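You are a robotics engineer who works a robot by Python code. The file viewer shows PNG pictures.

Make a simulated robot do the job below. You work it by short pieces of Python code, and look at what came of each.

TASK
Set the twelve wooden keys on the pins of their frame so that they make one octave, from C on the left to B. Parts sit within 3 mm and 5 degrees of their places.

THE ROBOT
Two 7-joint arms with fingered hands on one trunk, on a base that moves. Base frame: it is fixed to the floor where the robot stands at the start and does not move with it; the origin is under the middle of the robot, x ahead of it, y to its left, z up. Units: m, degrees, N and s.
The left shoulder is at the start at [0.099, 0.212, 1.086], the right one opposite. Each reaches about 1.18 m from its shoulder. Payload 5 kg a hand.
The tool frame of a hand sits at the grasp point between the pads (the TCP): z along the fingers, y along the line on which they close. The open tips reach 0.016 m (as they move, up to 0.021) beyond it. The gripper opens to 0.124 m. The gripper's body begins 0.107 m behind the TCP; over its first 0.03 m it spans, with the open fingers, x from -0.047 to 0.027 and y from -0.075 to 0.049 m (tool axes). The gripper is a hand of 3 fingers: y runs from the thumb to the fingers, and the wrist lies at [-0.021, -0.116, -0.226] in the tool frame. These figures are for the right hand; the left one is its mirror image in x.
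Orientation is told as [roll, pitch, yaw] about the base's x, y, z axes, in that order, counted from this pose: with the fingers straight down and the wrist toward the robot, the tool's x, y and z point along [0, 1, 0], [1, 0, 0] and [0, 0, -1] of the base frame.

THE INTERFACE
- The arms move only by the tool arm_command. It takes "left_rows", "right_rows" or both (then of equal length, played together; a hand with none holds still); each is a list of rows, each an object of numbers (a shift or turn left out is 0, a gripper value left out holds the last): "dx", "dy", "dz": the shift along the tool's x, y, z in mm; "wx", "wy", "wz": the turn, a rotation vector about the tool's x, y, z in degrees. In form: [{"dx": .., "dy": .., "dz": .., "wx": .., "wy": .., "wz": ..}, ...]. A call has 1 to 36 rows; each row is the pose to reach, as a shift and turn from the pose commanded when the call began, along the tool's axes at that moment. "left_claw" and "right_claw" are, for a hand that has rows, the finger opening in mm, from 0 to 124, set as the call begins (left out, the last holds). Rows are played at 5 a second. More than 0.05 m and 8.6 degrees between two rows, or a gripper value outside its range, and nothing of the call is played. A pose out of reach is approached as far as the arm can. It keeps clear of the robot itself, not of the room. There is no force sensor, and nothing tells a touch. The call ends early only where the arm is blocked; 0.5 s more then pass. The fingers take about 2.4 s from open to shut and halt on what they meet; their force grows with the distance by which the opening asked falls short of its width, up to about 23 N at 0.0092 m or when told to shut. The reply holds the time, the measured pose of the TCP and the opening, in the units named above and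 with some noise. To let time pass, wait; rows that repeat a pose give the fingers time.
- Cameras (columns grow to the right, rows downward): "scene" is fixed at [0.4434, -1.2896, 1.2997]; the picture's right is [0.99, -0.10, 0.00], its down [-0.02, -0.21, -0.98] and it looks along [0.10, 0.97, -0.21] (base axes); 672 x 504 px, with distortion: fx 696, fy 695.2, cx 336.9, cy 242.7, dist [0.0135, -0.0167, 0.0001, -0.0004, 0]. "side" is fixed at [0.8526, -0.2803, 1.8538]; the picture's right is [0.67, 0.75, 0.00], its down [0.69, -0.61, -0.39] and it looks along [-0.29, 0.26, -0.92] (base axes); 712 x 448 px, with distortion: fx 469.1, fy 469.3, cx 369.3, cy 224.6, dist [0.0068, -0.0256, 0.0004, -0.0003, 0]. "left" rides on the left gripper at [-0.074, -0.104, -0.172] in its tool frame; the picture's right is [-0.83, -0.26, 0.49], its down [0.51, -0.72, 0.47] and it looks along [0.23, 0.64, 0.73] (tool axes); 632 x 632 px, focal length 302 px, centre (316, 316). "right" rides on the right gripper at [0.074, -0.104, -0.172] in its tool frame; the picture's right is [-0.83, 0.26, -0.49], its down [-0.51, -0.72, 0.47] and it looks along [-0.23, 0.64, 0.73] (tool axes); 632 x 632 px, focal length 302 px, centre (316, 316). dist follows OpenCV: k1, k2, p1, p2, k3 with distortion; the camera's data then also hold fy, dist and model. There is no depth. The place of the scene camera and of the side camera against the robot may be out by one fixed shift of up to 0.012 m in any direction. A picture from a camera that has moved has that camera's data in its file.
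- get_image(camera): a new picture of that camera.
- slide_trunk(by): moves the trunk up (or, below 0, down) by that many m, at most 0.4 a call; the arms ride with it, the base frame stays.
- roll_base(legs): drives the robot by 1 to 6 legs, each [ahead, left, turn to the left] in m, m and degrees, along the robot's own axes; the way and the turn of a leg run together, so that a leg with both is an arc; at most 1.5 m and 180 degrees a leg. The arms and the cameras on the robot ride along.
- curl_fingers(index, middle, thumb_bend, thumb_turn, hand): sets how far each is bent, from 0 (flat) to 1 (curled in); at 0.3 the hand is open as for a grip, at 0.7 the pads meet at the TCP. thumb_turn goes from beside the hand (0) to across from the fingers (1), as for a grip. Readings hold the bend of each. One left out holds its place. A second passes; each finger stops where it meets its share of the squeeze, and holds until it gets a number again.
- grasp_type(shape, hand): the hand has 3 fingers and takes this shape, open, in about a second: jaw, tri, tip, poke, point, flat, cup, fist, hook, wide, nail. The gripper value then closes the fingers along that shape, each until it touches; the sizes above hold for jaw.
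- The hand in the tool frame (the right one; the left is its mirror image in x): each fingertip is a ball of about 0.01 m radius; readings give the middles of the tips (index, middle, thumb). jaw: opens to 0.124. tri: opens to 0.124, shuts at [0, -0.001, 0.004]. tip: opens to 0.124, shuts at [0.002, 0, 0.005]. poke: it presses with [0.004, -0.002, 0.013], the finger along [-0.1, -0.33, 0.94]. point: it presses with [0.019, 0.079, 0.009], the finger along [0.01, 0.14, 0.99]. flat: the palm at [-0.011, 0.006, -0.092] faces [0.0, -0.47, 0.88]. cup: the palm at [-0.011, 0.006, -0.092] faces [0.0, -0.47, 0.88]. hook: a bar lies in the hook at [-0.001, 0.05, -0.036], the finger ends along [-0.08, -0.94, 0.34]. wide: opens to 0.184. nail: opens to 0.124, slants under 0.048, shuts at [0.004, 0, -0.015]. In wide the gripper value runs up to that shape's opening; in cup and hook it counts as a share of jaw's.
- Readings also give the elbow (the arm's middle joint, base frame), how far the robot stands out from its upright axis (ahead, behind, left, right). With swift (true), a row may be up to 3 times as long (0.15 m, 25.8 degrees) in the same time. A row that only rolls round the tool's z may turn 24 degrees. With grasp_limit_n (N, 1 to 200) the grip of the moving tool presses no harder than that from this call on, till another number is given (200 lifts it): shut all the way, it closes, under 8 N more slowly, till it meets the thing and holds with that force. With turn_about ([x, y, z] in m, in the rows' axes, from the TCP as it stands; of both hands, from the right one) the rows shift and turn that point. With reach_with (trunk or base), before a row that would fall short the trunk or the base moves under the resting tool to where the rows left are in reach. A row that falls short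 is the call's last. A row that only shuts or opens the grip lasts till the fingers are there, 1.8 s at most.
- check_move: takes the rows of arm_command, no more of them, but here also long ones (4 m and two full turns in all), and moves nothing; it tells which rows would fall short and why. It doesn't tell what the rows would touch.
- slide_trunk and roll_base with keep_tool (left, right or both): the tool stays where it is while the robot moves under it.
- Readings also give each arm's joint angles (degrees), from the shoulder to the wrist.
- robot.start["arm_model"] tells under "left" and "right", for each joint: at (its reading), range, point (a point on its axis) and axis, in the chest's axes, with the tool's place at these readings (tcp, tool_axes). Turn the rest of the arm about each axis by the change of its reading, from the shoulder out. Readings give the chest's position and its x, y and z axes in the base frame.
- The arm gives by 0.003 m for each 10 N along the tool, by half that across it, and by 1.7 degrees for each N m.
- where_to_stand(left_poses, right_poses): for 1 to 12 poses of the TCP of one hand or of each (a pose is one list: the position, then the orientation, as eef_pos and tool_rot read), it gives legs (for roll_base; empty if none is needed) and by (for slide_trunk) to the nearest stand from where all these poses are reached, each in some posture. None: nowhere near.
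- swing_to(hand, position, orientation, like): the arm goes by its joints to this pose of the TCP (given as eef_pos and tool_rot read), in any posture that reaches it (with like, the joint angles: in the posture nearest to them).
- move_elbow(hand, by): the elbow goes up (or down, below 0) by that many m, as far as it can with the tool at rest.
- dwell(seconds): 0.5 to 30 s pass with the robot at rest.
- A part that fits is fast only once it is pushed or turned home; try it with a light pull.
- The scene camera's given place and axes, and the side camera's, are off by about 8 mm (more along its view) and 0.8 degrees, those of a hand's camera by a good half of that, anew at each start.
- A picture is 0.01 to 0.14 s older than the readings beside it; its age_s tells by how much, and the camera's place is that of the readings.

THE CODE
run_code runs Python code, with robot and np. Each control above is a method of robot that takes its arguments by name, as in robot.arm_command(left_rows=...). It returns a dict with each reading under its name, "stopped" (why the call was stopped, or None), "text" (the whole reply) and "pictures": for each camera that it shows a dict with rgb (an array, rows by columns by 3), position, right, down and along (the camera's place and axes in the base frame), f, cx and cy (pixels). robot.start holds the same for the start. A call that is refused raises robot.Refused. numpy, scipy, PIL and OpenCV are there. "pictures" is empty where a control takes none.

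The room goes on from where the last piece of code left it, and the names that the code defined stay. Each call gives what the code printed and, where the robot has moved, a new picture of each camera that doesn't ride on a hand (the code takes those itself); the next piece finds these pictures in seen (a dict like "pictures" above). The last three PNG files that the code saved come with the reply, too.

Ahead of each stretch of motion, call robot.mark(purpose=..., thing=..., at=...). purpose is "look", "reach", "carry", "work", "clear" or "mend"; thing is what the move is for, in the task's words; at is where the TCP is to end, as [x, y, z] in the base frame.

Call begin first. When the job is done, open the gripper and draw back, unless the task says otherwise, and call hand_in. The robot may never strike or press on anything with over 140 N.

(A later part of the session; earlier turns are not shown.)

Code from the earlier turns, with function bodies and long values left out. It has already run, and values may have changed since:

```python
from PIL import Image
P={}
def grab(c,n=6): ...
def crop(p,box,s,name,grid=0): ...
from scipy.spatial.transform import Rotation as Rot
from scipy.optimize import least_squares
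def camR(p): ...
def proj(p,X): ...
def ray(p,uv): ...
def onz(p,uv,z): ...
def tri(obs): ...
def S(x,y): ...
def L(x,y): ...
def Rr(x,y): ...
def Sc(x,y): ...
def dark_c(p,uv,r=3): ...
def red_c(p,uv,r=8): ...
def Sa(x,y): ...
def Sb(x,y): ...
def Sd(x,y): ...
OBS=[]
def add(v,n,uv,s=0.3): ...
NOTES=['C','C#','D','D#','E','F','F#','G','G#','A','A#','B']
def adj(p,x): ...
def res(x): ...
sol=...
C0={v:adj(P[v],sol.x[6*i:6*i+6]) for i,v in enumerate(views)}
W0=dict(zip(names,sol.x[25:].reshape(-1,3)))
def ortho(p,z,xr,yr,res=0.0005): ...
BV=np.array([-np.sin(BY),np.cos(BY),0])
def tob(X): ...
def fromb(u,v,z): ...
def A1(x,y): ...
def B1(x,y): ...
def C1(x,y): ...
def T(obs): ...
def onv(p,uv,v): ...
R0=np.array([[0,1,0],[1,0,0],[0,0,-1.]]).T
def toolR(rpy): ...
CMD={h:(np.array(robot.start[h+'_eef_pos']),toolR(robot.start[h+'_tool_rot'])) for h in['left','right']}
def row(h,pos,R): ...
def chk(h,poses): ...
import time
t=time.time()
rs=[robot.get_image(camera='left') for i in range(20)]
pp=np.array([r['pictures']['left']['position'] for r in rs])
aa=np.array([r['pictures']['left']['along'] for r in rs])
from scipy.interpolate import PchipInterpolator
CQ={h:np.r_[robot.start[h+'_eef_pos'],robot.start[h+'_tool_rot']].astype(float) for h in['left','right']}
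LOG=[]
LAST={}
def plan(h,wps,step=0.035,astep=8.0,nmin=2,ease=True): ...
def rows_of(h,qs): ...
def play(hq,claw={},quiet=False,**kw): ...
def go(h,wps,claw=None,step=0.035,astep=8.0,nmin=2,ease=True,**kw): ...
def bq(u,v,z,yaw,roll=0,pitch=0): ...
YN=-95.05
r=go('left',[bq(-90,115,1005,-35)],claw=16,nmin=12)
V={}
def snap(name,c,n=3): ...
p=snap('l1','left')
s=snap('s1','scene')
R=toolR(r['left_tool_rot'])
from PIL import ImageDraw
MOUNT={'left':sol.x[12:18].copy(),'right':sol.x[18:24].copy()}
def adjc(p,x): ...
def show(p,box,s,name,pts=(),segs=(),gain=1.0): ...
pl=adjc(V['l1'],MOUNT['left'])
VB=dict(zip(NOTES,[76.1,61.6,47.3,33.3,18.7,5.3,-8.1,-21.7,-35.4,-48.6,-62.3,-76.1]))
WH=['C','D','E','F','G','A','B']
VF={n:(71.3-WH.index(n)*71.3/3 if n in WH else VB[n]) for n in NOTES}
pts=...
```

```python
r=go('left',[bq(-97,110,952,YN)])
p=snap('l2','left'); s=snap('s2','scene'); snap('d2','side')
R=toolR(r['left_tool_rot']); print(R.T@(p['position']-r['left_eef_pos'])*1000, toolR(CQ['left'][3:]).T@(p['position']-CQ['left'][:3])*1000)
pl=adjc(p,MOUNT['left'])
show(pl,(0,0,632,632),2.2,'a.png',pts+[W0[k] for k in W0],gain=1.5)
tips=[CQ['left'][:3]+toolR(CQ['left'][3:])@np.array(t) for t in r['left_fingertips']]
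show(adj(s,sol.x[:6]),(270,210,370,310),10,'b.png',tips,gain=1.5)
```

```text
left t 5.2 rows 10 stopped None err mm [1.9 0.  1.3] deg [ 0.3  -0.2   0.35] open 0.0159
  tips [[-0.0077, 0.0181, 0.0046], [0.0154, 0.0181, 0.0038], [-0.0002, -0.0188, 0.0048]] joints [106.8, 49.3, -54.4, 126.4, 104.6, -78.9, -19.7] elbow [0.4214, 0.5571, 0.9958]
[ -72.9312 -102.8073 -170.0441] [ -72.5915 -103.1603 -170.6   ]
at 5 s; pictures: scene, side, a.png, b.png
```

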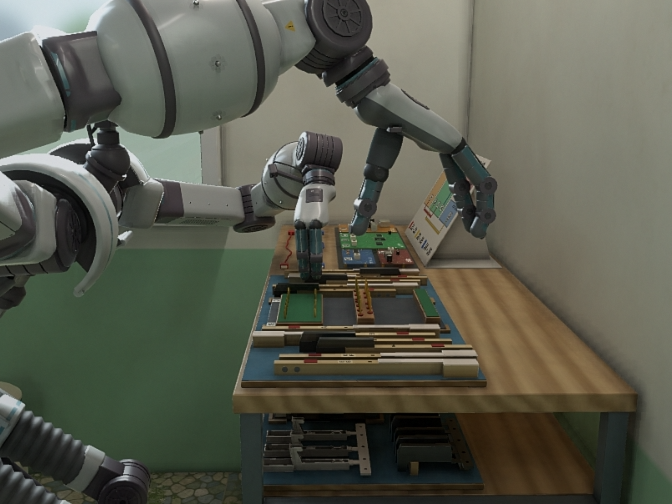

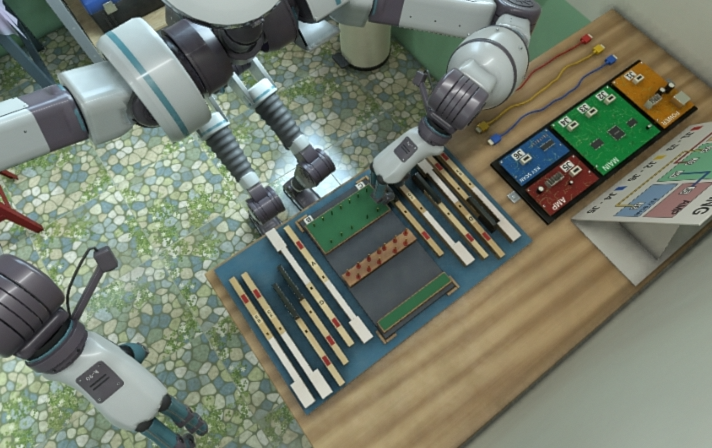

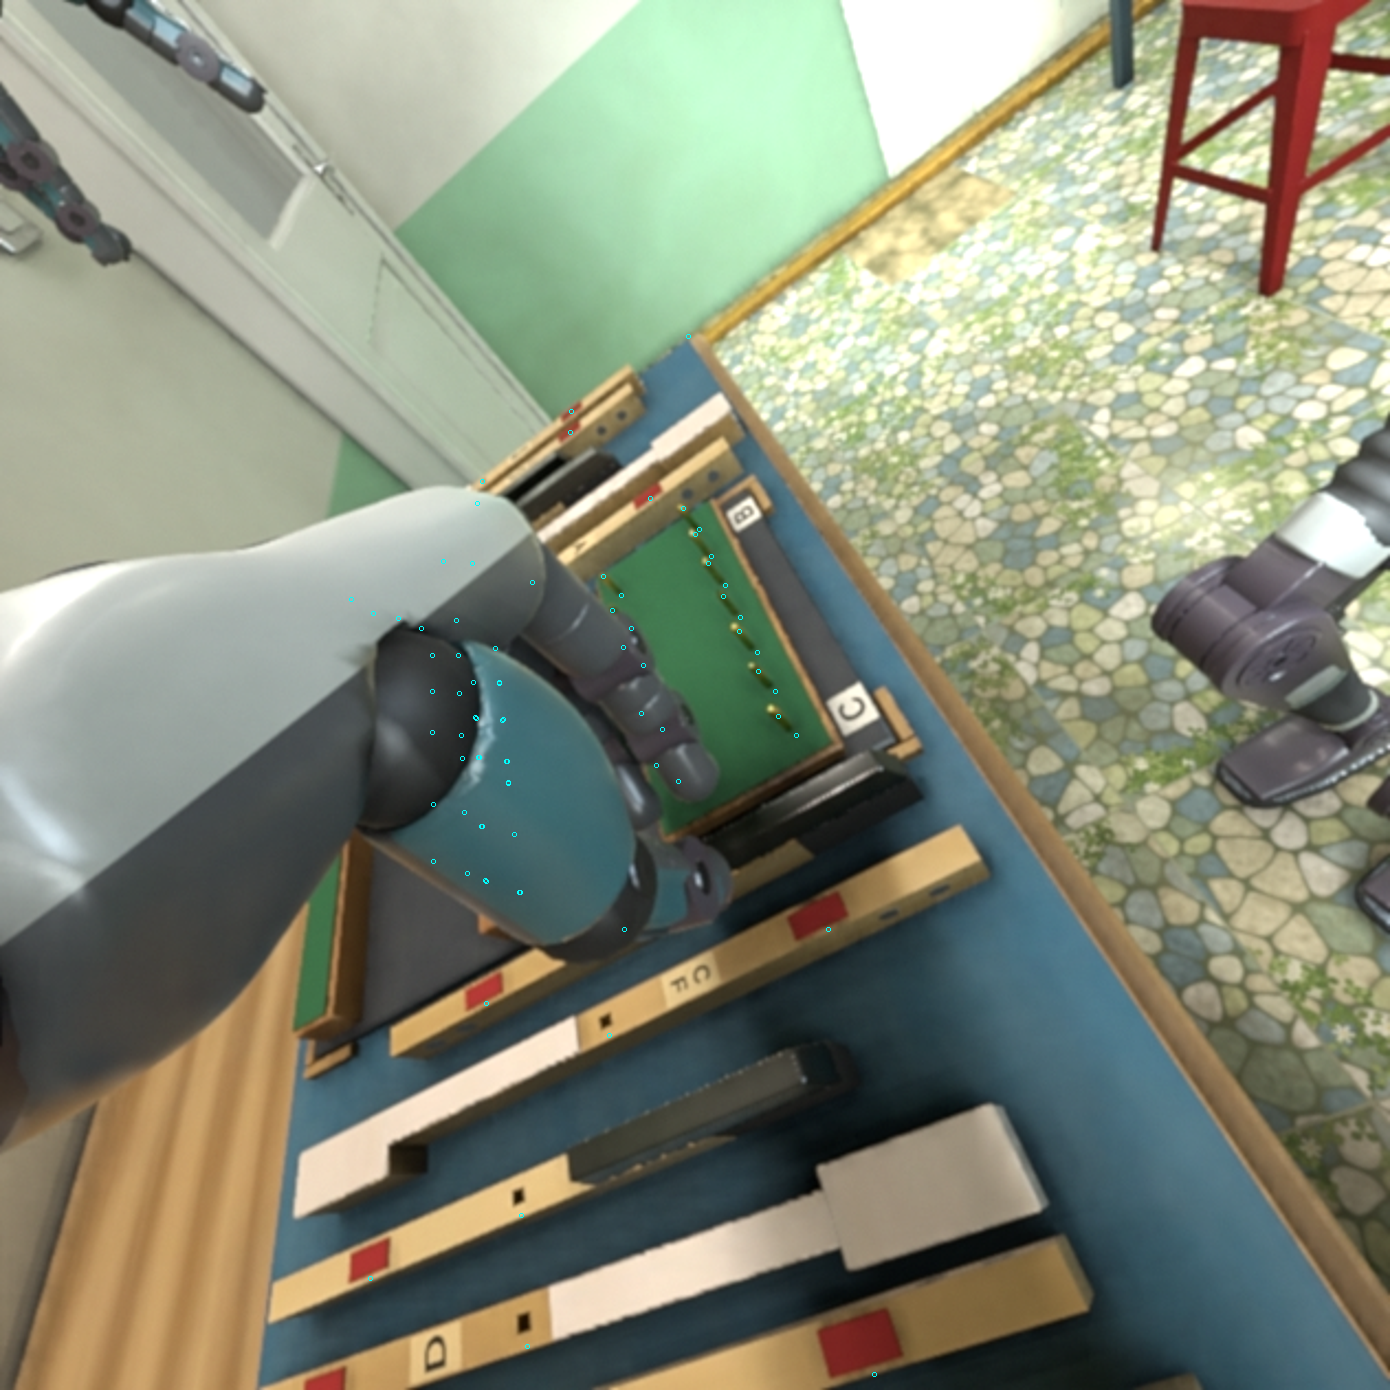

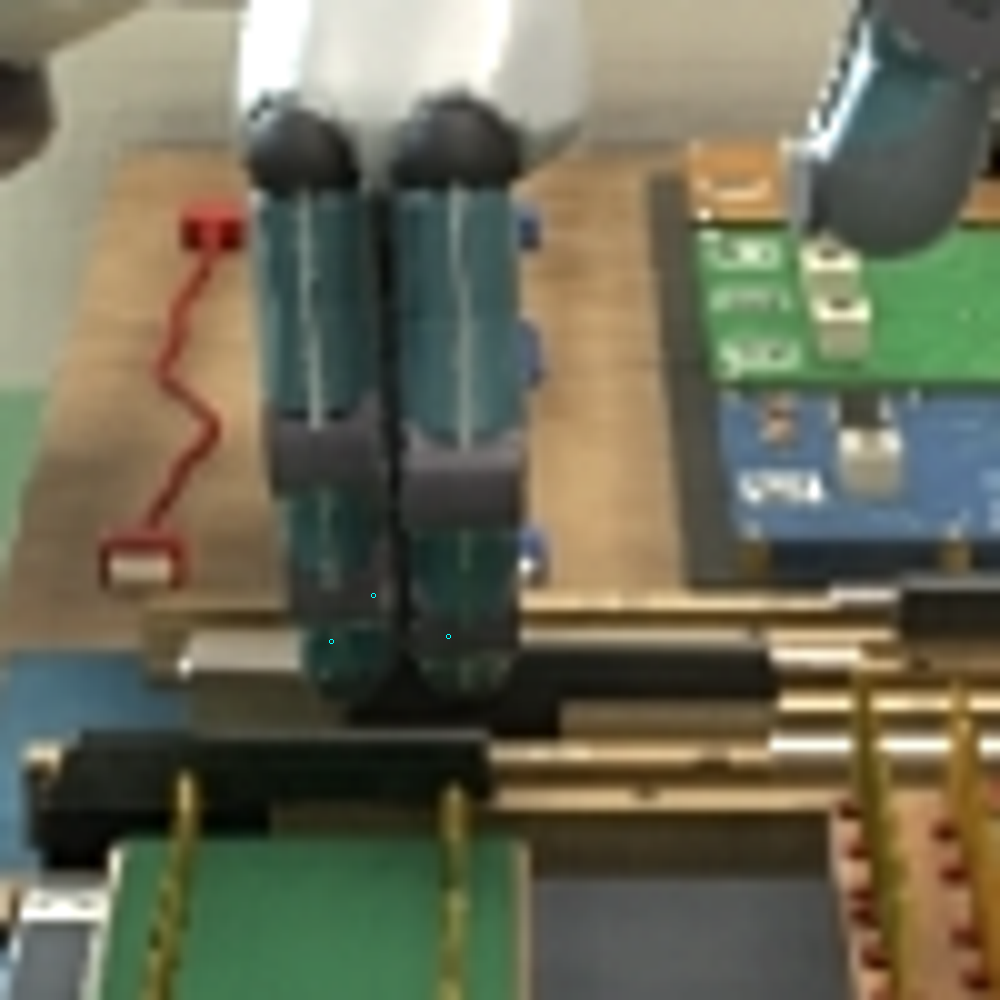

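```python
P['left'].update(cam='left',rd={k:v for k,v in robot.start.items() if k not in('pictures','text')},cq={h:np.r_[robot.start[h+'_eef_pos'],robot.start[h+'_tool_rot']] for h in CQ})
P['right'].update(cam='right',rd=P['left']['rd'],cq=P['left']['cq']); P['scene']['cam']='scene'; P['side']['cam']='side'
V.update(P)
Rn=camR(P['left'])@toolR(robot.start['left_tool_rot'])
for k in['left','l1','l2']:
    p=V[k]; Rr_=toolR(p['rd']['left_tool_rot']); Rc=toolR(p['cq']['left'][3:])
    print(k,Rot.from_matrix(Rn.T@camR(p)@Rr_).as_rotvec(degrees=True),Rot.from_matrix(Rn.T@camR(p)@Rc).as_rotvec(degrees=True))
def bright_c(p,uv,r=2):
    g=p['rgb'].astype(float)[...,0]; u,v=uv
    iu,iv=int(round(u)),int(round(v)); w=g[iv-r:iv+r+1,iu-r:iu+r+1]; j=np.unravel_index(w.argmax(),w.shape); iu+=j[1]-r; iv+=j[0]-r
    w=g[iv-2:iv+3,iu-2:iu+3]; yy,xx=np.mgrid[iv-2:iv+3,iu-2:iu+3]; W=np.clip(w-(w.min()+.55*(w.max()-w.min())),0,None)
    return np.array([(W*xx).sum()/W.sum(),(W*yy).sum()/W.sum()])
def Z(s,x0=0,y0=0): return lambda x,y:(x0+x/s-.5,y0+y/s-.5)
z=Z(2)
for k,uv in dict(L6=z(662,757),L2=z(484,935),L1=z(445,974),R1=z(874,421),R2=z(896,377),R3=z(863,339),R4=z(850,306),R5=z(931,263),R6=z(961,233)).items(): add('l1','h'+k,dark_c(V['l1'],uv,4 if k[0]=='L' else 3))
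for k,uv in dict(L5=z(732,905),L2=z(556,1046),L1=z(533,1127),R1=z(1039,443),R2=z(777,365),R3=z(775,332),R4=z(769,303),R5=z(1087,254),R6=z(1122,220)).items(): add('l1','r'+k,red_c(V['l1'],uv,20))
z=Z(9,295,200)
for k,uv in {'B':z(900,276),'A':z(785,433),'G':z(670,593),'F':z(552,755),'E':z(492,838),'D':z(362,1015),'C#':z(203,1051),'D#':z(330,880)}.items(): add('l1','w'+k,uv,.5)
z=Z(7,360,235)
for k,uv in zip(['C','D','E','F','G','A','B','D#','F#'],[z(454,1086),z(561,922),z(670,761),z(771,602),z(875,447),z(975,296),z(1072,150),z(264,648),z(427,408)]): add('l1','f'+k,bright_c(V['l1'],uv),.4)
for k,uv in {'C':L(1160,1331),'D':L(1283,1311),'C#':L(1039,1036),'D#':L(1168,1007)}.items(): add('left','f'+k,bright_c(V['left'],uv),.4)
z=Z(2.2)
for k,uv in dict(L5=z(605,1020),L4=z(518,1196),L3=z(523,1323)).items(): add('l2','h'+k,dark_c(V['l2'],uv,7))
for k,uv in dict(L6=z(484,991),L5=z(817,916),L4=z(369,1260),L2=z(860,1343),R1=z(647,494)).items(): add('l2','r'+k,red_c(V['l2'],uv,26))
for k,uv in zip(['C','D','E'],[z(772,708),z(752,665),z(734,627)]): add('l2','f'+k,bright_c(V['l2'],uv),.4)
show(V['l2'],(260,200,430,380),7,'a.png',[o[2] for o in OBS if o[0]=='l2'],gain=1.6)
show(V['l1'],(200,90,632,632),2.5,'b.png',[o[2] for o in OBS if o[0]=='l1'],gain=1.6)
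```

```text
left [ 0. -0. -0.] [ 0. -0. -0.]
l1 [-0.0695 -0.108  -0.1013] [-0.0694 -0.0079  0.1986]
l2 [ 0.0182  0.0229 -0.0942] [ 0.2171 -0.278   0.2562]
at 5 s; pictures: a.png, b.png
```

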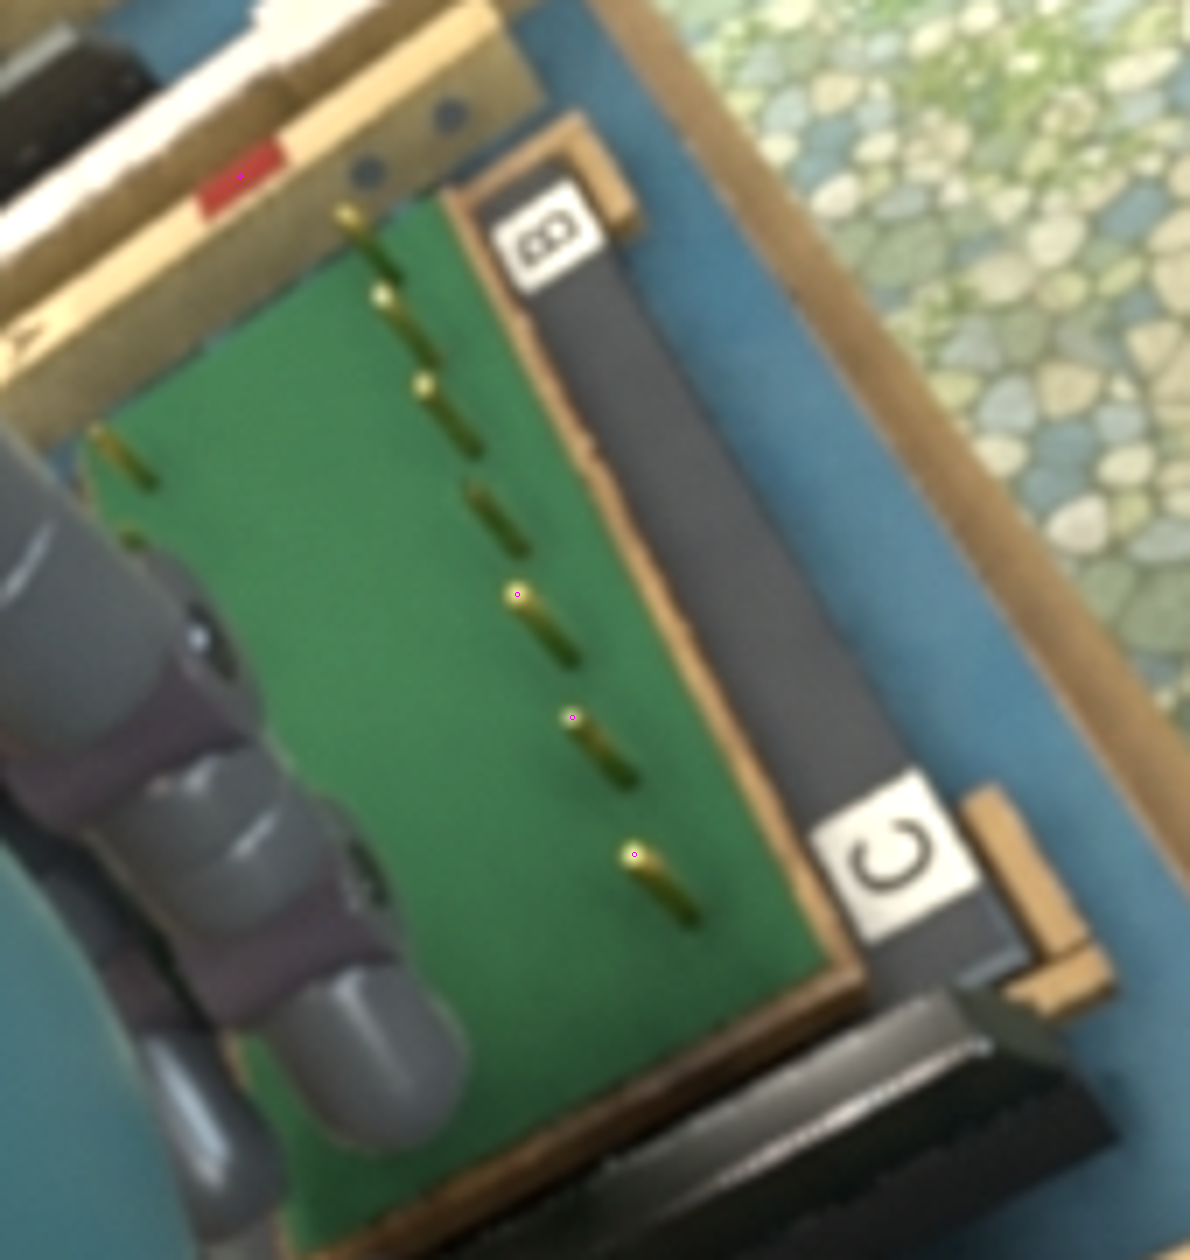

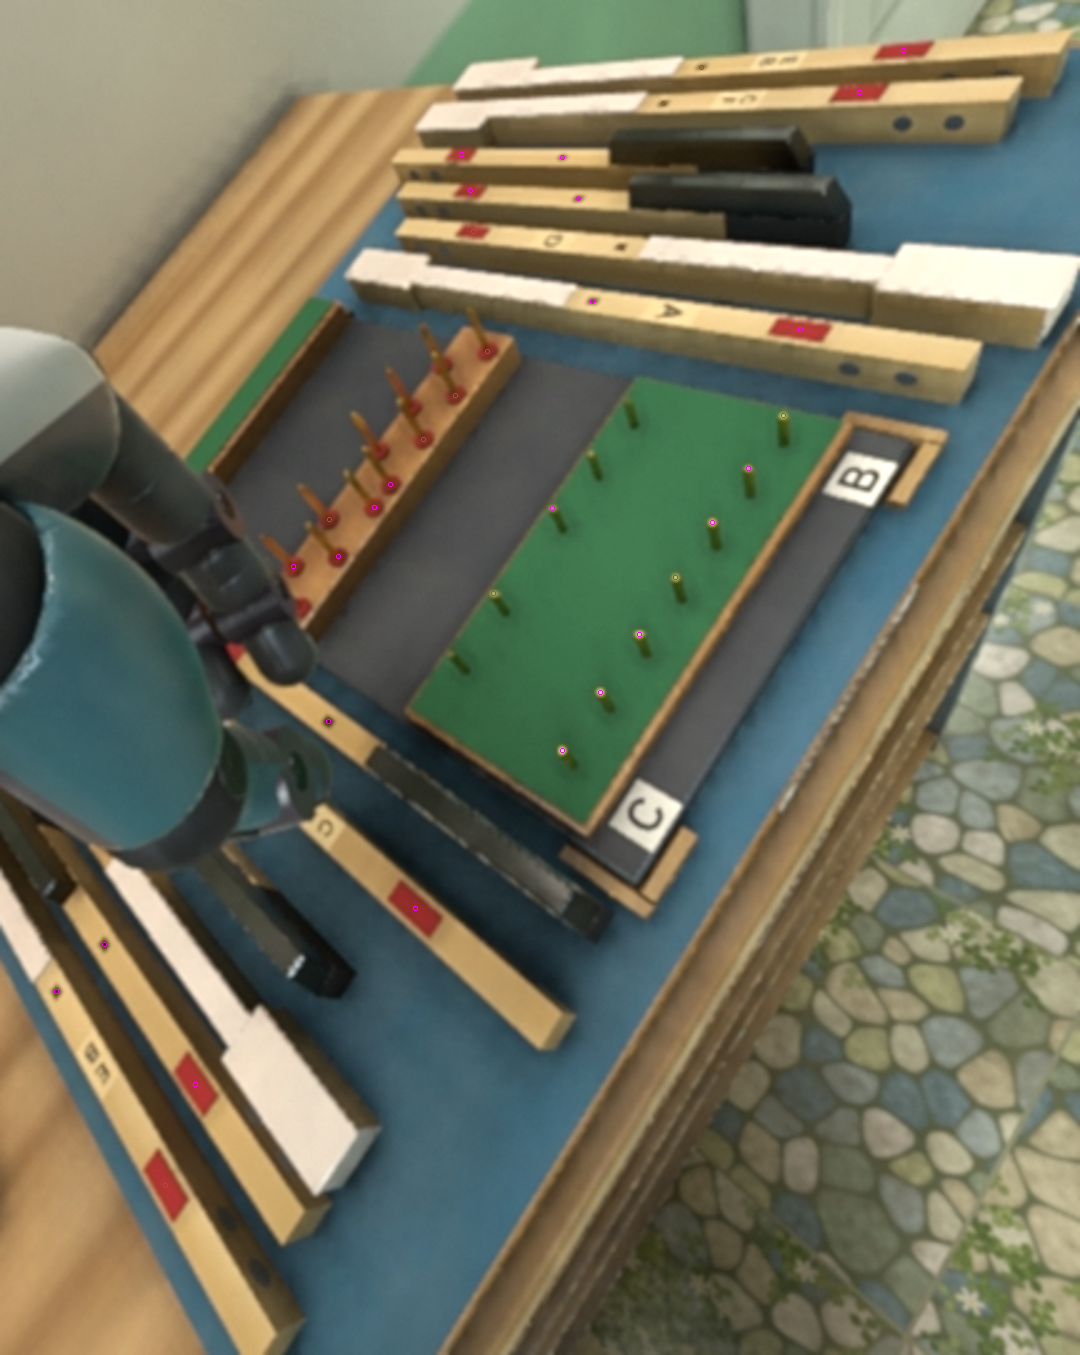

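```python
NOMR={h:(camR(P[h])@toolR(robot.start[h+'_tool_rot'])) for h in['left','right']}  # cam axes in the tool frame
NOMP={'left':np.array([-74,-104,-172.]),'right':np.array([74,-104,-172.])}
def toolpose0(p):
    h=p['cam']; Ra=toolR(p['rd'][h+'_tool_rot']); Rb=camR(p).T@NOMR[h]
    R=Rot.from_matrix([Ra,Rb]).mean().as_matrix(); return np.array(p['rd'][h+'_eef_pos']),R
def mkcam(p,pos,R,M):
    h=p['cam']; q=dict(p); Rc=Rot.from_rotvec(np.radians(M[3:6])).as_matrix()@NOMR[h]@R.T
    q['position']=pos+R@(NOMP[h]+M[:3])/1000; q['right'],q['down'],q['along']=Rc; q['tp']=pos; q['tR']=R; return q
def BA(extra=None,verbose=True):
    global W,CAM,MT,FIX,OFF
    hv=sorted({o[0] for o in OBS if V[o[0]]['cam'] in('left','right')})
    cnt={}
    for o in OBS: cnt[o[1]]=cnt.get(o[1],0)+1
    nm=sorted(n for n in cnt if cnt[n]>1 or n[0] in 'hr'); ix={n:i for i,n in enumerate(nm)}
    def init(n):
        if n in globals().get('W',{}): return W[n]
        ob=[(V[v],uv) for v,m,uv,_ in OBS if m==n]
        return tri(ob)[0] if len(ob)>1 else onz(*ob[0],.91)[0]
    X0=np.array([init(n) for n in nm])*1000
    byv={}
    for v,n,uv,s in OBS:
        if n in ix: byv.setdefault(v,[]).append((ix[n],uv,s))
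    byv={v:(np.array([a[0] for a in l]),np.array([a[1] for a in l]),np.array([a[2] for a in l])) for v,l in byv.items()}
    T0={v:toolpose0(V[v]) for v in hv}; grp='hrwft'; gi=np.array([grp.find(n[0]) for n in nm])
    n0=30+5+6*len(hv)
    def cams(x):
        Cc={}
        for v in byv:
            c=V[v]['cam']
            if c in('scene','side'): Cc[v]=adj(V[v],x[:6] if c=='scene' else x[6:12])
            else:
                j=35+6*hv.index(v); Cc[v]=mkcam(V[v],T0[v][0]+x[j:j+3]/1000,Rot.from_rotvec(np.radians(x[j+3:j+6])).as_matrix()@T0[v][1],x[12:18] if c=='left' else x[18:24])
        return Cc
    def res(x):
        Cc=cams(x); X=x[n0:].reshape(-1,3); r=[]
        for v,(ii,uv,s) in byv.items(): r.append(((proj(Cc[v],X[ii]/1000)-uv)/s[:,None]).ravel())
        r.append(x[:24]/np.array([8]*3+[.5]*3+[8]*3+[.5]*3+[3.5]*3+[.3]*3+[3.5]*3+[.3]*3)); r.append(x[24:30]/1.0)
        for i,v in enumerate(hv):
            j=35+6*i; c=V[v]['cam']; off=x[24:27] if c=='left' else x[27:30]
            r.append(x[j:j+3]/.8); r.append(x[j+3:j+6]/.06)
            r.append(((Cc[v]['tp']-V[v]['position'])*1000+Cc[v]['tR']@(NOMP[c]+off))/.8)
        m=gi>=0; r.append((X[m,2]-x[30:35][gi[m]])/.2)
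        r.append((x[30:35]-[910,910,917,925,946])/20)
        if extra: r.append(extra(x,Cc))
        return np.concatenate(r)
    s=least_squares(res,np.r_[np.zeros(30),910,910,917,925,946,np.zeros(6*len(hv)),X0.ravel()],loss='soft_l1',x_scale='jac',max_nfev=40)
    x=s.x; CAM=cams(x); W=dict(zip(nm,x[n0:].reshape(-1,3)/1000)); MT={'left':x[12:18],'right':x[18:24]}; FIX={'scene':x[:6],'side':x[6:12]}; OFF={'left':x[24:27],'right':x[27:30]}
    cov=np.linalg.pinv(s.jac.T@s.jac); sd=np.sqrt(np.diag(cov))
    if verbose:
        print('cost',s.cost,'\n',x[:24].reshape(4,6).round(2),'\nsd',sd[12:24].round(2),'off',x[24:30].round(2),'z',x[30:35].round(2),sd[30].round(2))
        for i,v in enumerate(hv):
            ii,uv,sg=byv[v]; e=proj(CAM[v],np.array([W[nm[k]] for k in ii]))-uv
            print(v,'dpose',x[35+6*i:41+6*i].round(2),'rms',e.std().round(2),'max',np.abs(e).max().round(2),'vs cmd',((CAM[v]['tp']-V[v]['cq'][V[v]['cam']][:3])*1000).round(2))
    return s
s_=BA()
for n in W:
    if n[0] in'wfh': print(n,tob(W[n])[0].round(1),end='; ')
```

```text
cost 25.706746255981194 
 [[ 2.83  9.11  0.94  0.04 -0.34  0.18]
 [ 1.06 -0.33 -6.22  0.11  0.06  0.11]
 [-1.26 -1.8  -0.46  0.   -0.16 -0.17]
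 [ 1.12  0.97  1.04 -0.25  0.22  0.09]] 
sd [1.09 1.03 2.49 0.11 0.14 0.13 2.6  2.36 2.57 0.29 0.28 0.23] off [ 0.39  1.5   0.29  0.07 -0.69 -1.13] z [912.05 912.96 919.71 928.39 946.  ] 2.82
l1 dpose [-0.41 -0.11  0.83  0.03 -0.03  0.01] rms 0.12 max 0.37 vs cmd [ 0.15 -0.33  2.43]
l2 dpose [ 0.42  0.87 -0.09 -0.02  0.    0.02] rms 0.09 max 0.16 vs cmd [2.29 0.92 1.21]
left dpose [-0.59 -1.88 -0.69 -0.   -0.    0.04] rms 0.1 max 0.33 vs cmd [-0.59 -1.88 -0.69]
right dpose [-0.13  0.18  0.46 -0.   -0.01  0.01] rms 0.12 max 0.34 vs cmd [-0.13  0.18  0.46]
fC [-133.6   68.9  928.4]; fD [-133.7   45.6  928.4]; fD# [-81.1  31.5 928.4]; fE [-133.7   22.3  928.4]; hL1 [-10.7 265.4 912. ]; hL2 [-16.6 237.5 912. ]; hL3 [ 17.8 211.8 912.1]; hL4 [ 16.5 180.1 912.1]; hL5 [-28.9 140.3 912.1]; hL6 [-43.2 107.5 912.1]; hR1 [ -28.  -120.3  912. ]; hR2 [ -23.  -153.1  912. ]; hR3 [  16.9 -181.5  912. ]; hR4 [  43.6 -209.7  912. ]; hR5 [   8.2 -248.3  912. ]; hR6 [   2.  -273.7  912. ]; wA [ -1.3 -49.8 919.7]; wA# [ 16.6 -63.3 919.7]; wB [ -1.  -76.4 919.7]; wC [ -1.4  73.9 919.7]; wC# [ 16.5  59.7 919.7]; wD [ -1.3  45.5 919.7]; wD# [ 16.7  31.5 919.7]; wE [ -1.2  17.1 919.7]; wF [ -1.4   3.8 919.7]; wF# [ 16.4  -9.5 919.7]; wG [ -1.3 -23.  919.7]; wG# [ 16.6 -36.5 919.7];
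at 5 s; pictures: none, as the robot has not moved
```

```python
def tipsW(hv,h):
    c=CAM[hv]; return [c['tp']+c['tR']@np.array(t) for t in V[hv]['rd'][h+'_fingertips']]
def fixcam(v): return adj(V[v],FIX[V[v]['cam']])
def circ(p,X,r,n=40):
    d=X-p['position']; D=np.linalg.norm(d); d/=D; a=np.cross(d,[0.1,0.2,1]); a/=np.linalg.norm(a); b=np.cross(d,a)
    t=np.linspace(0,2*np.pi,n+1); Q=X+r*(np.outer(np.cos(t),a)+np.outer(np.sin(t),b)); return list(zip(Q[:-1],Q[1:]))
def tile(items,name,cols=3):
    ims=[]
    for it in items:
        show(*it[:3],'_t.png',**it[3]); ims.append(Image.open('_t.png').copy())
    w=max(i.width for i in ims); hh=max(i.height for i in ims); out=Image.new('RGB',(w*cols,hh*((len(ims)+cols-1)//cols)))
    for k,i in enumerate(ims): out.paste(i,(w*(k%cols),hh*(k//cols)))
    import os; os.remove('_t.png'); out.save(name)
def tipitem(p,Xs,k,half,gain=1.8):
    u,v=proj(p,Xs[k])[0].round().astype(int)
    return (p,(u-half,v-half,u+half,v+half),500/(2*half),dict(segs=circ(p,Xs[k],.0105 if k==2 else .0092),pts=[Xs[k]],gain=gain))
TI=[(CAM['left'],tipsW('left','left'),0,25),(CAM['left'],tipsW('left','left'),1,25),(CAM['left'],tipsW('left','left'),2,25),
    (CAM['right'],tipsW('right','right'),0,25),(CAM['right'],tipsW('right','right'),1,25),(CAM['right'],tipsW('right','right'),2,25),
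    (CAM['l1'],tipsW('l1','left'),0,25),(CAM['l2'],tipsW('l2','left'),0,25),(CAM['l2'],tipsW('l2','left'),1,25)]
tile([tipitem(*t) for t in TI],'a.png')
TI2=[(fixcam('scene'),tipsW('left','left'),2,12),(fixcam('scene'),tipsW('left','left'),0,12),(fixcam('scene'),tipsW('right','right'),2,14),(fixcam('scene'),tipsW('right','right'),1,14),
     (fixcam('s1'),tipsW('l1','left'),2,12),(fixcam('s1'),tipsW('l1','left'),0,12),(fixcam('s2'),tipsW('l2','left'),0,12),(fixcam('s2'),tipsW('l2','left'),1,12),(fixcam('side'),tipsW('left','left'),2,12)]
tile([tipitem(*t) for t in TI2],'b.png')
```

```text
at 5 s; pictures: a.png, b.png
```

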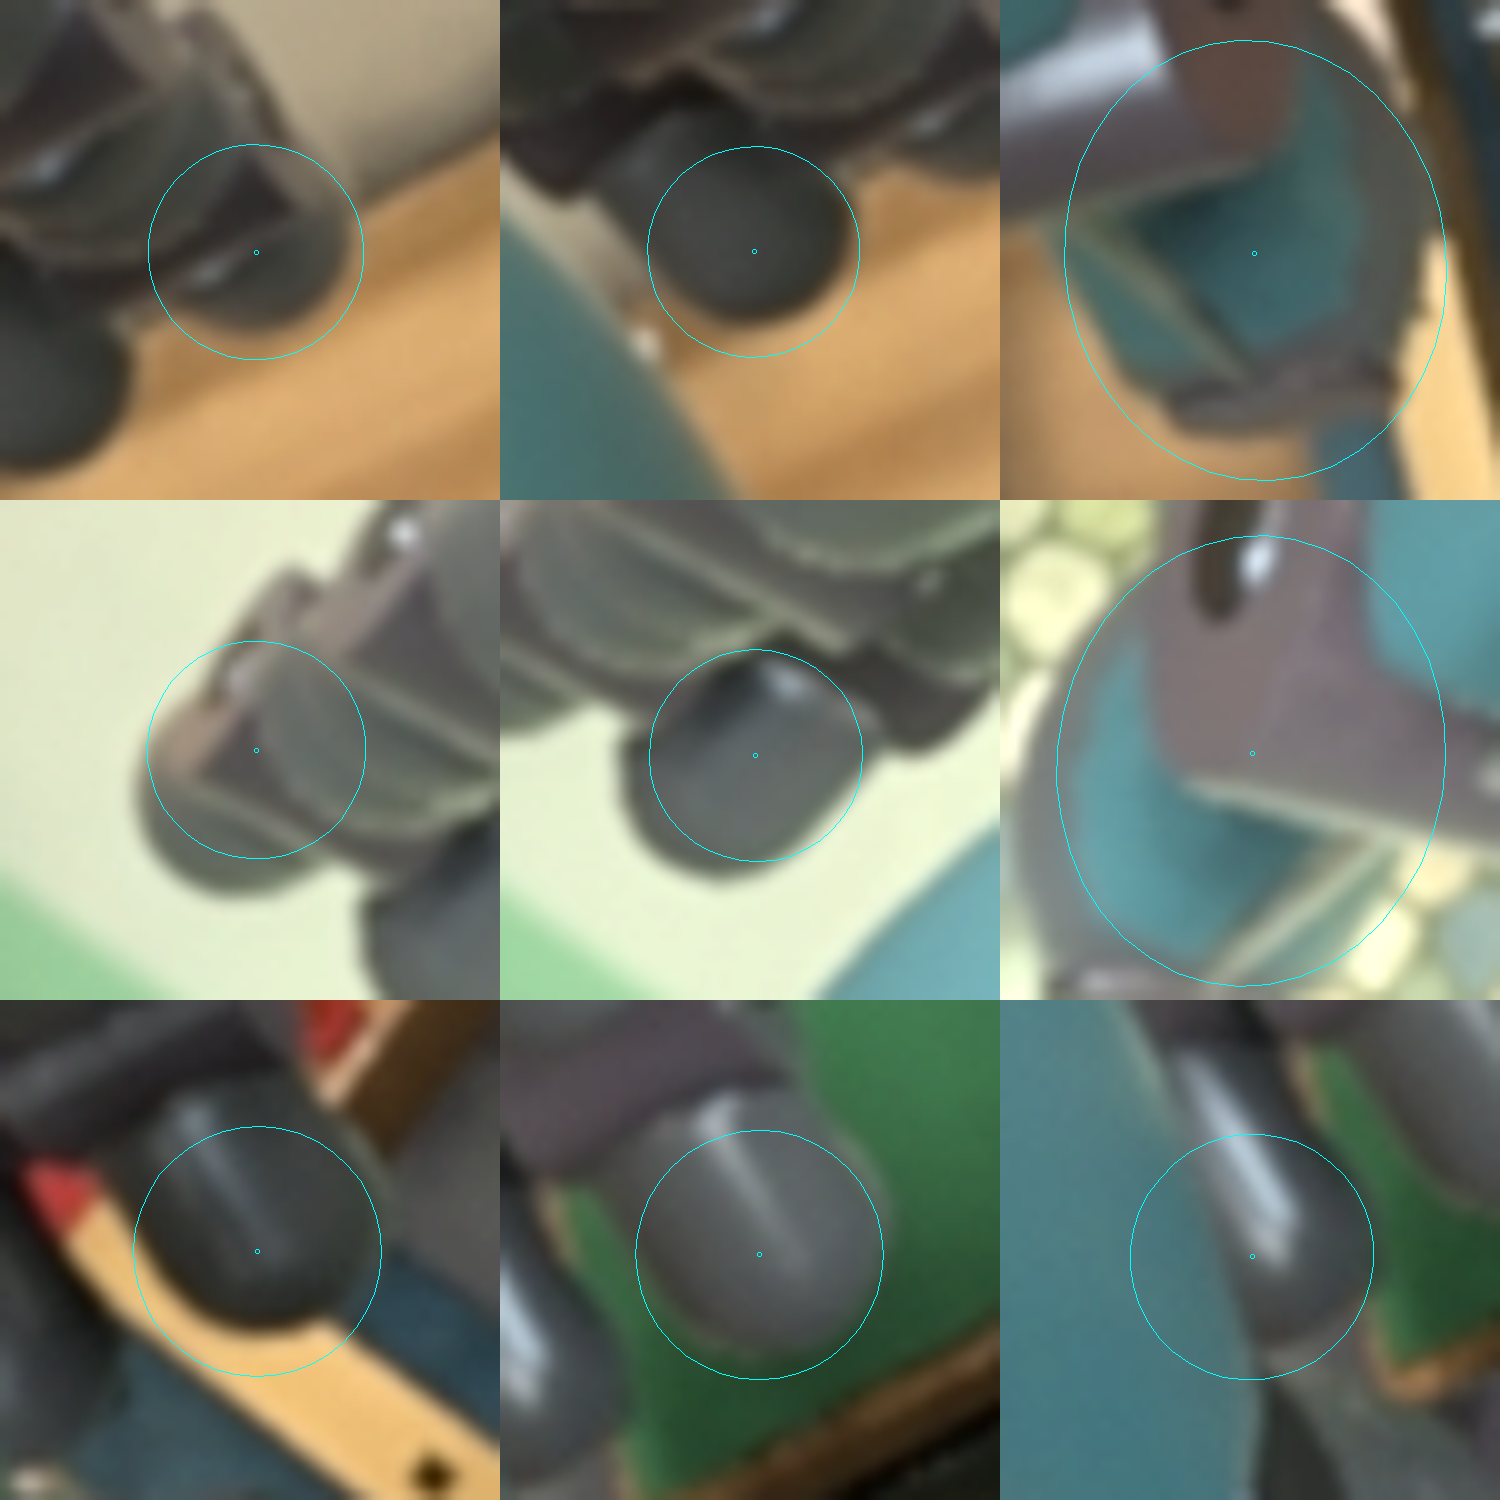

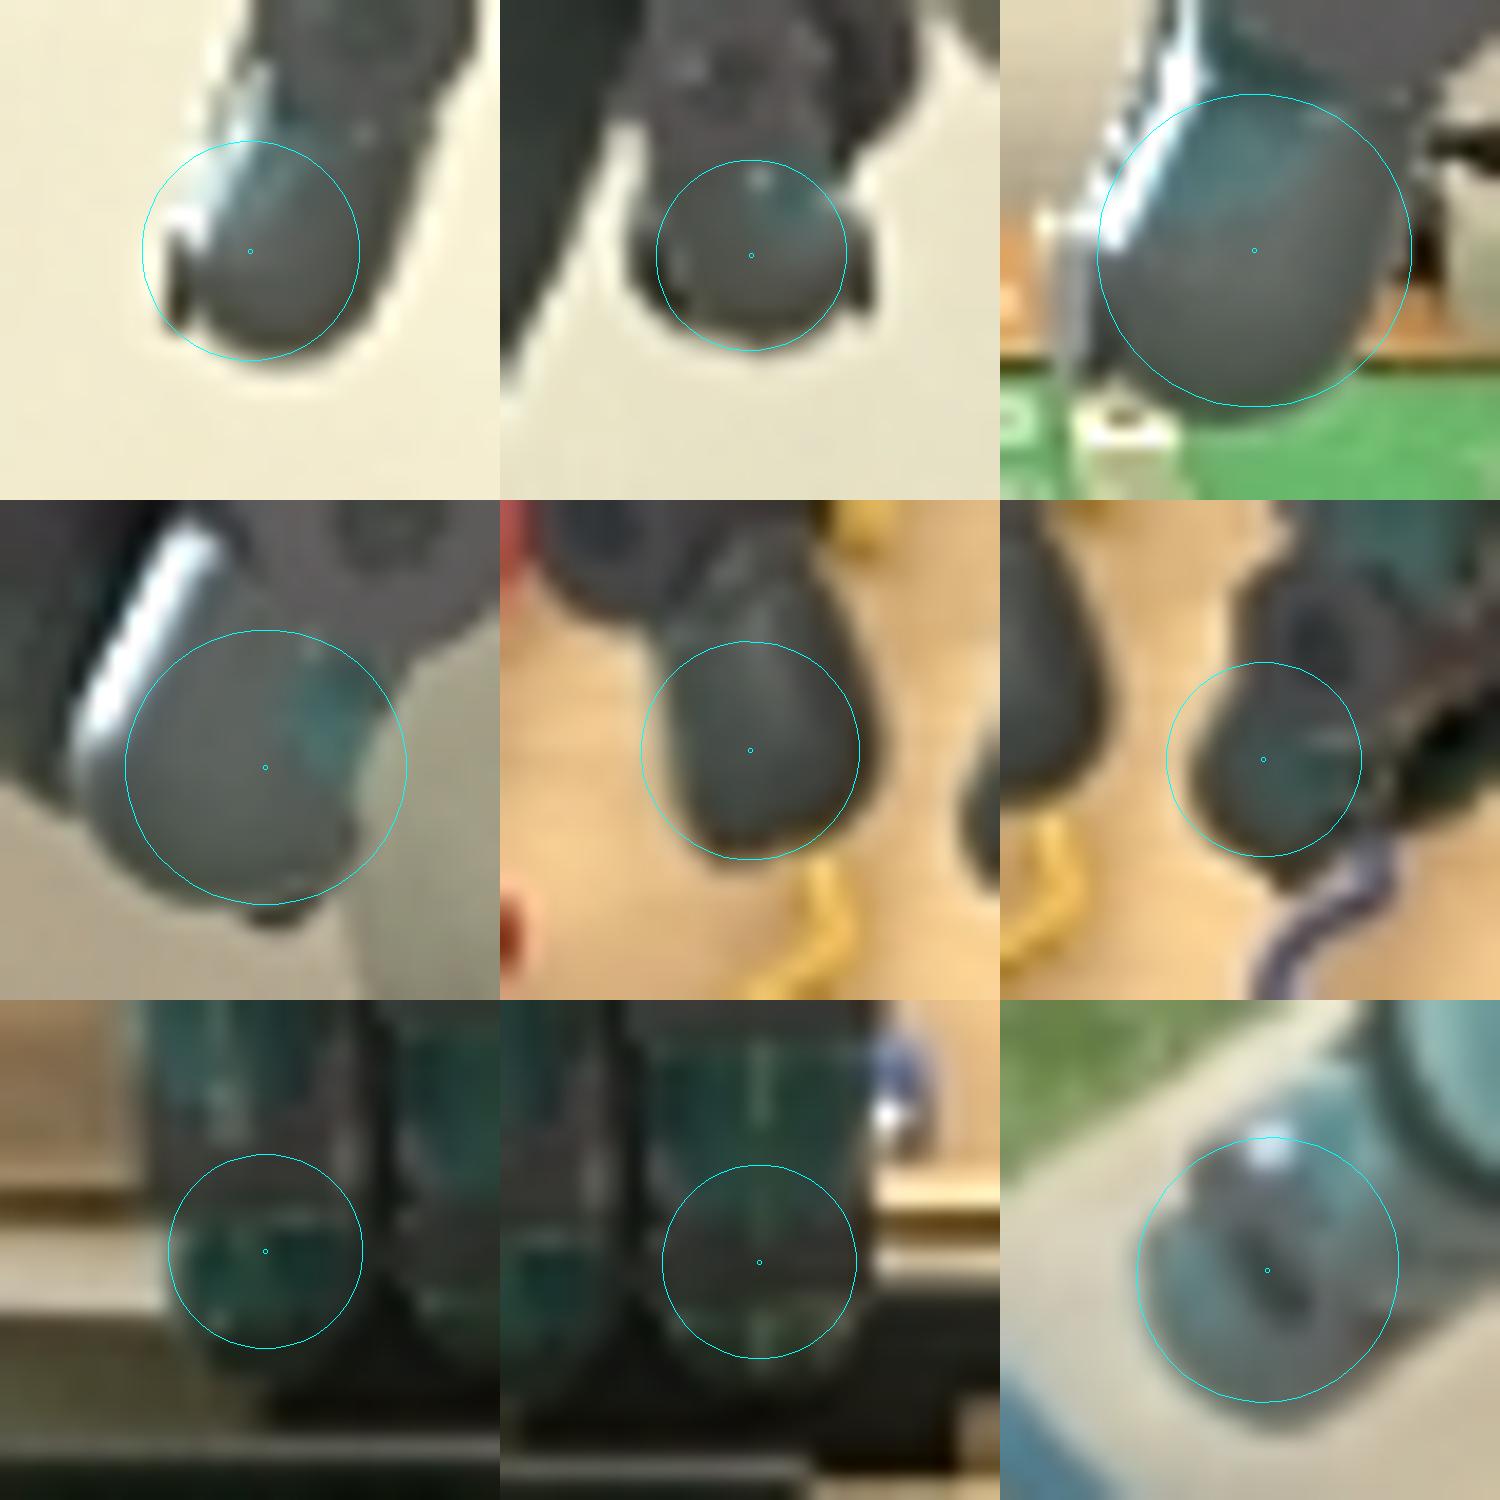

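```python
TIPO=[]
def addtip(view,hv,k,delta,sig):
    h=V[hv]['cam']; p=CAM[view] if view==hv else fixcam(view)
    TIPO.append((view,hv,k,proj(p,tipsW(hv,h)[k])[0]+delta,np.array(sig)*np.ones(2)))
for a in [('left','left',0,(-.6,-2.0),.9),('left','left',1,(-.7,-2.6),.9),('left','left',2,(-1,-3),(1.2,2)),('right','right',0,(-1.5,4.3),.9),('right','right',1,(-3.5,2.5),.9),('right','right',2,(-4,3),(1.2,2.5)),('l1','l1',0,(.5,-3.9),1),('l2','l2',0,(.9,-2.2),1),
 ('scene','left',2,(1.3,.8),.4),('scene','left',0,(.5,.3),(1.5,.5)),('scene','right',2,(-1.8,1.4),.6),('scene','right',1,(-3,.45),.7),('s1','l1',2,(1.3,0),.5),('s1','l1',0,(1,.9),.5),('s2','l2',0,(.3,0),(.4,5)),('s2','l2',1,(.3,0),(.4,5)),('side','left',2,(.5,1.2),.6)]: addtip(*a)
def tipres(x,Cc):
    r=[]
    for view,hv,k,uv,sg in TIPO:
        c=Cc[hv]; X=c['tp']+c['tR']@np.array(V[hv]['rd'][V[hv]['cam']+'_fingertips'][k])
        p=c if view==hv else adj(V[view],x[:6] if V[view]['cam']=='scene' else x[6:12])
        r.append((proj(p,X)[0]-uv)/sg)
    return np.concatenate(r)
s_=BA(tipres); print(tipres(s_.x,CAM).reshape(-1,2).round(1).tolist())
for n in W:
    if n[0] in'wfh': print(n,tob(W[n])[0].round(1),end='; ')
```

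```text
cost 29.911702858970983 
 [[ 5.82  0.06  4.14  0.07 -0.15  0.22]
 [ 4.05  2.16 -0.67  0.17  0.27  0.25]
 [-2.36 -4.74 -1.11  0.01  0.08 -0.08]
 [ 1.89  2.11 -1.99 -0.23  0.03  0.4 ]] 
sd [0.65 0.65 0.7  0.09 0.11 0.09 1.24 1.28 1.05 0.22 0.2  0.17] off [ 0.08  0.43  0.26  0.08 -0.31 -1.19] z [911.64 912.53 919.49 927.65 946.  ] 0.79
l1 dpose [ 0.56 -0.39  0.67  0.01 -0.   -0.02] rms 0.11 max 0.33 vs cmd [ 1.11 -0.61  2.27]
l2 dpose [-0.34 -0.35 -0.73  0.    0.01 -0.01] rms 0.06 max 0.15 vs cmd [ 1.53 -0.3   0.57]
left dpose [ 0.83 -0.84 -0.04  0.01 -0.02  0.03] rms 0.08 max 0.25 vs cmd [ 0.83 -0.84 -0.04]
right dpose [-0.73  0.17  0.39 -0.   -0.    0.01] rms 0.1 max 0.26 vs cmd [-0.73  0.17  0.39]
[[0.5, 0.6], [0.9, 1.1], [-0.7, -1.0], [-1.0, -1.2], [1.0, 0.7], [0.1, -0.1], [-1.1, 1.7], [-1.5, 0.0], [-0.5, -0.7], [0.1, 0.4], [0.2, -0.7], [0.2, 0.8], [-0.4, 0.7], [-0.1, -1.1], [-0.3, 0.1], [-0.5, 0.1], [-0.4, -0.1]]
fC [-134.4   69.5  927.6]; fD [-134.3   46.   927.7]; fD# [-81.5  32.  927.7]; fE [-134.3   22.5  927.6]; hL1 [-11.4 267.4 911.6]; hL2 [-17.3 239.2 911.7]; hL3 [ 17.3 213.5 911.7]; hL4 [ 16.1 181.6 911.6]; hL5 [-29.4 141.5 911.7]; hL6 [-43.7 108.5 911.7]; hR1 [ -27.7 -120.4  911.6]; hR2 [ -22.6 -153.4  911.6]; hR3 [  17.7 -181.9  911.6]; hR4 [  44.7 -210.2  911.6]; hR5 [   9.1 -249.1  911.6]; hR6 [   3.  -274.6  911.6]; wA [ -1.1 -49.3 919.5]; wA# [ 16.8 -62.8 919.5]; wB [ -0.8 -76.2 919.5]; wC [ -1.7  74.9 919.5]; wC# [ 16.4  60.6 919.5]; wD [ -1.4  46.3 919.5]; wD# [ 16.7  32.4 919.5]; wE [ -1.2  17.8 919.5]; wF [ -1.4   4.5 919.5]; wF# [ 16.5  -8.8 919.5]; wG [ -1.2 -22.4 919.5]; wG# [ 16.7 -35.8 919.5];
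at 5 s; pictures: none, as the robot has not moved
```

```python
def rpy_of(R): return Rot.from_matrix(R@R0.T).as_euler('xyz',degrees=True)
ERR={'left':np.zeros(6),'right':np.zeros(6)}   # true minus commanded
def seterr(v):
    c=CAM[v]; h=V[v]['cam']; ERR[h]=np.r_[c['tp'],rpy_of(c['tR'])]-V[v]['cq'][h]; print('ERR',(ERR[h][:3]*1000).round(2),ERR[h][3:].round(2))
seterr('l2')
def keyline(k):
    h=W['h'+k]; d=W['r'+k]-h; d[2]=0; return h,d/np.linalg.norm(d)   # hole, direction to the rear
def grasp_q(k,along,z,yaw0,side=0):
    h,d=keyline(k); a=np.degrees(np.arctan(d[1]/d[0]))+5.05
    p=h+d*along/1000+BV*side/1000; return np.r_[p[:2],z/1000,0,0,yaw0+a]
q=grasp_q('L6',-55,924.8,YN); print(q)
robot.mark(purpose='reach',thing='black key',at=q[:3].tolist())
qc=q-ERR['left']
r=go('left',[qc+[0,0,.012,0,0,0],qc],step=.012)
p=snap('l3','left'); s=snap('s3','scene')
show(p,(130,280,480,560),4,'a.png',gain=1.6); show(s,(270,240,370,320),10,'b.png',gain=1.7)
```

```text
ERR [ 1.53 -0.3   0.57] [ 0.28 -0.21  0.29]
[  0.535    0.0629   0.9248   0.       0.     -94.6495]
left t 6.3 rows 4 stopped None err mm [ 1.6 -1.5  0.1] deg [-0.02  0.09  0.24] open 0.0159
  tips [[-0.0077, 0.0181, 0.0046], [0.0154, 0.0181, 0.0038], [-0.0002, -0.0188, 0.0048]] joints [104.4, 49.4, -55.6, 127.2, 102.2, -77.9, -20.0] elbow [0.415, 0.5571, 0.9837]
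at 6 s; pictures: scene, side, a.png, b.png
```

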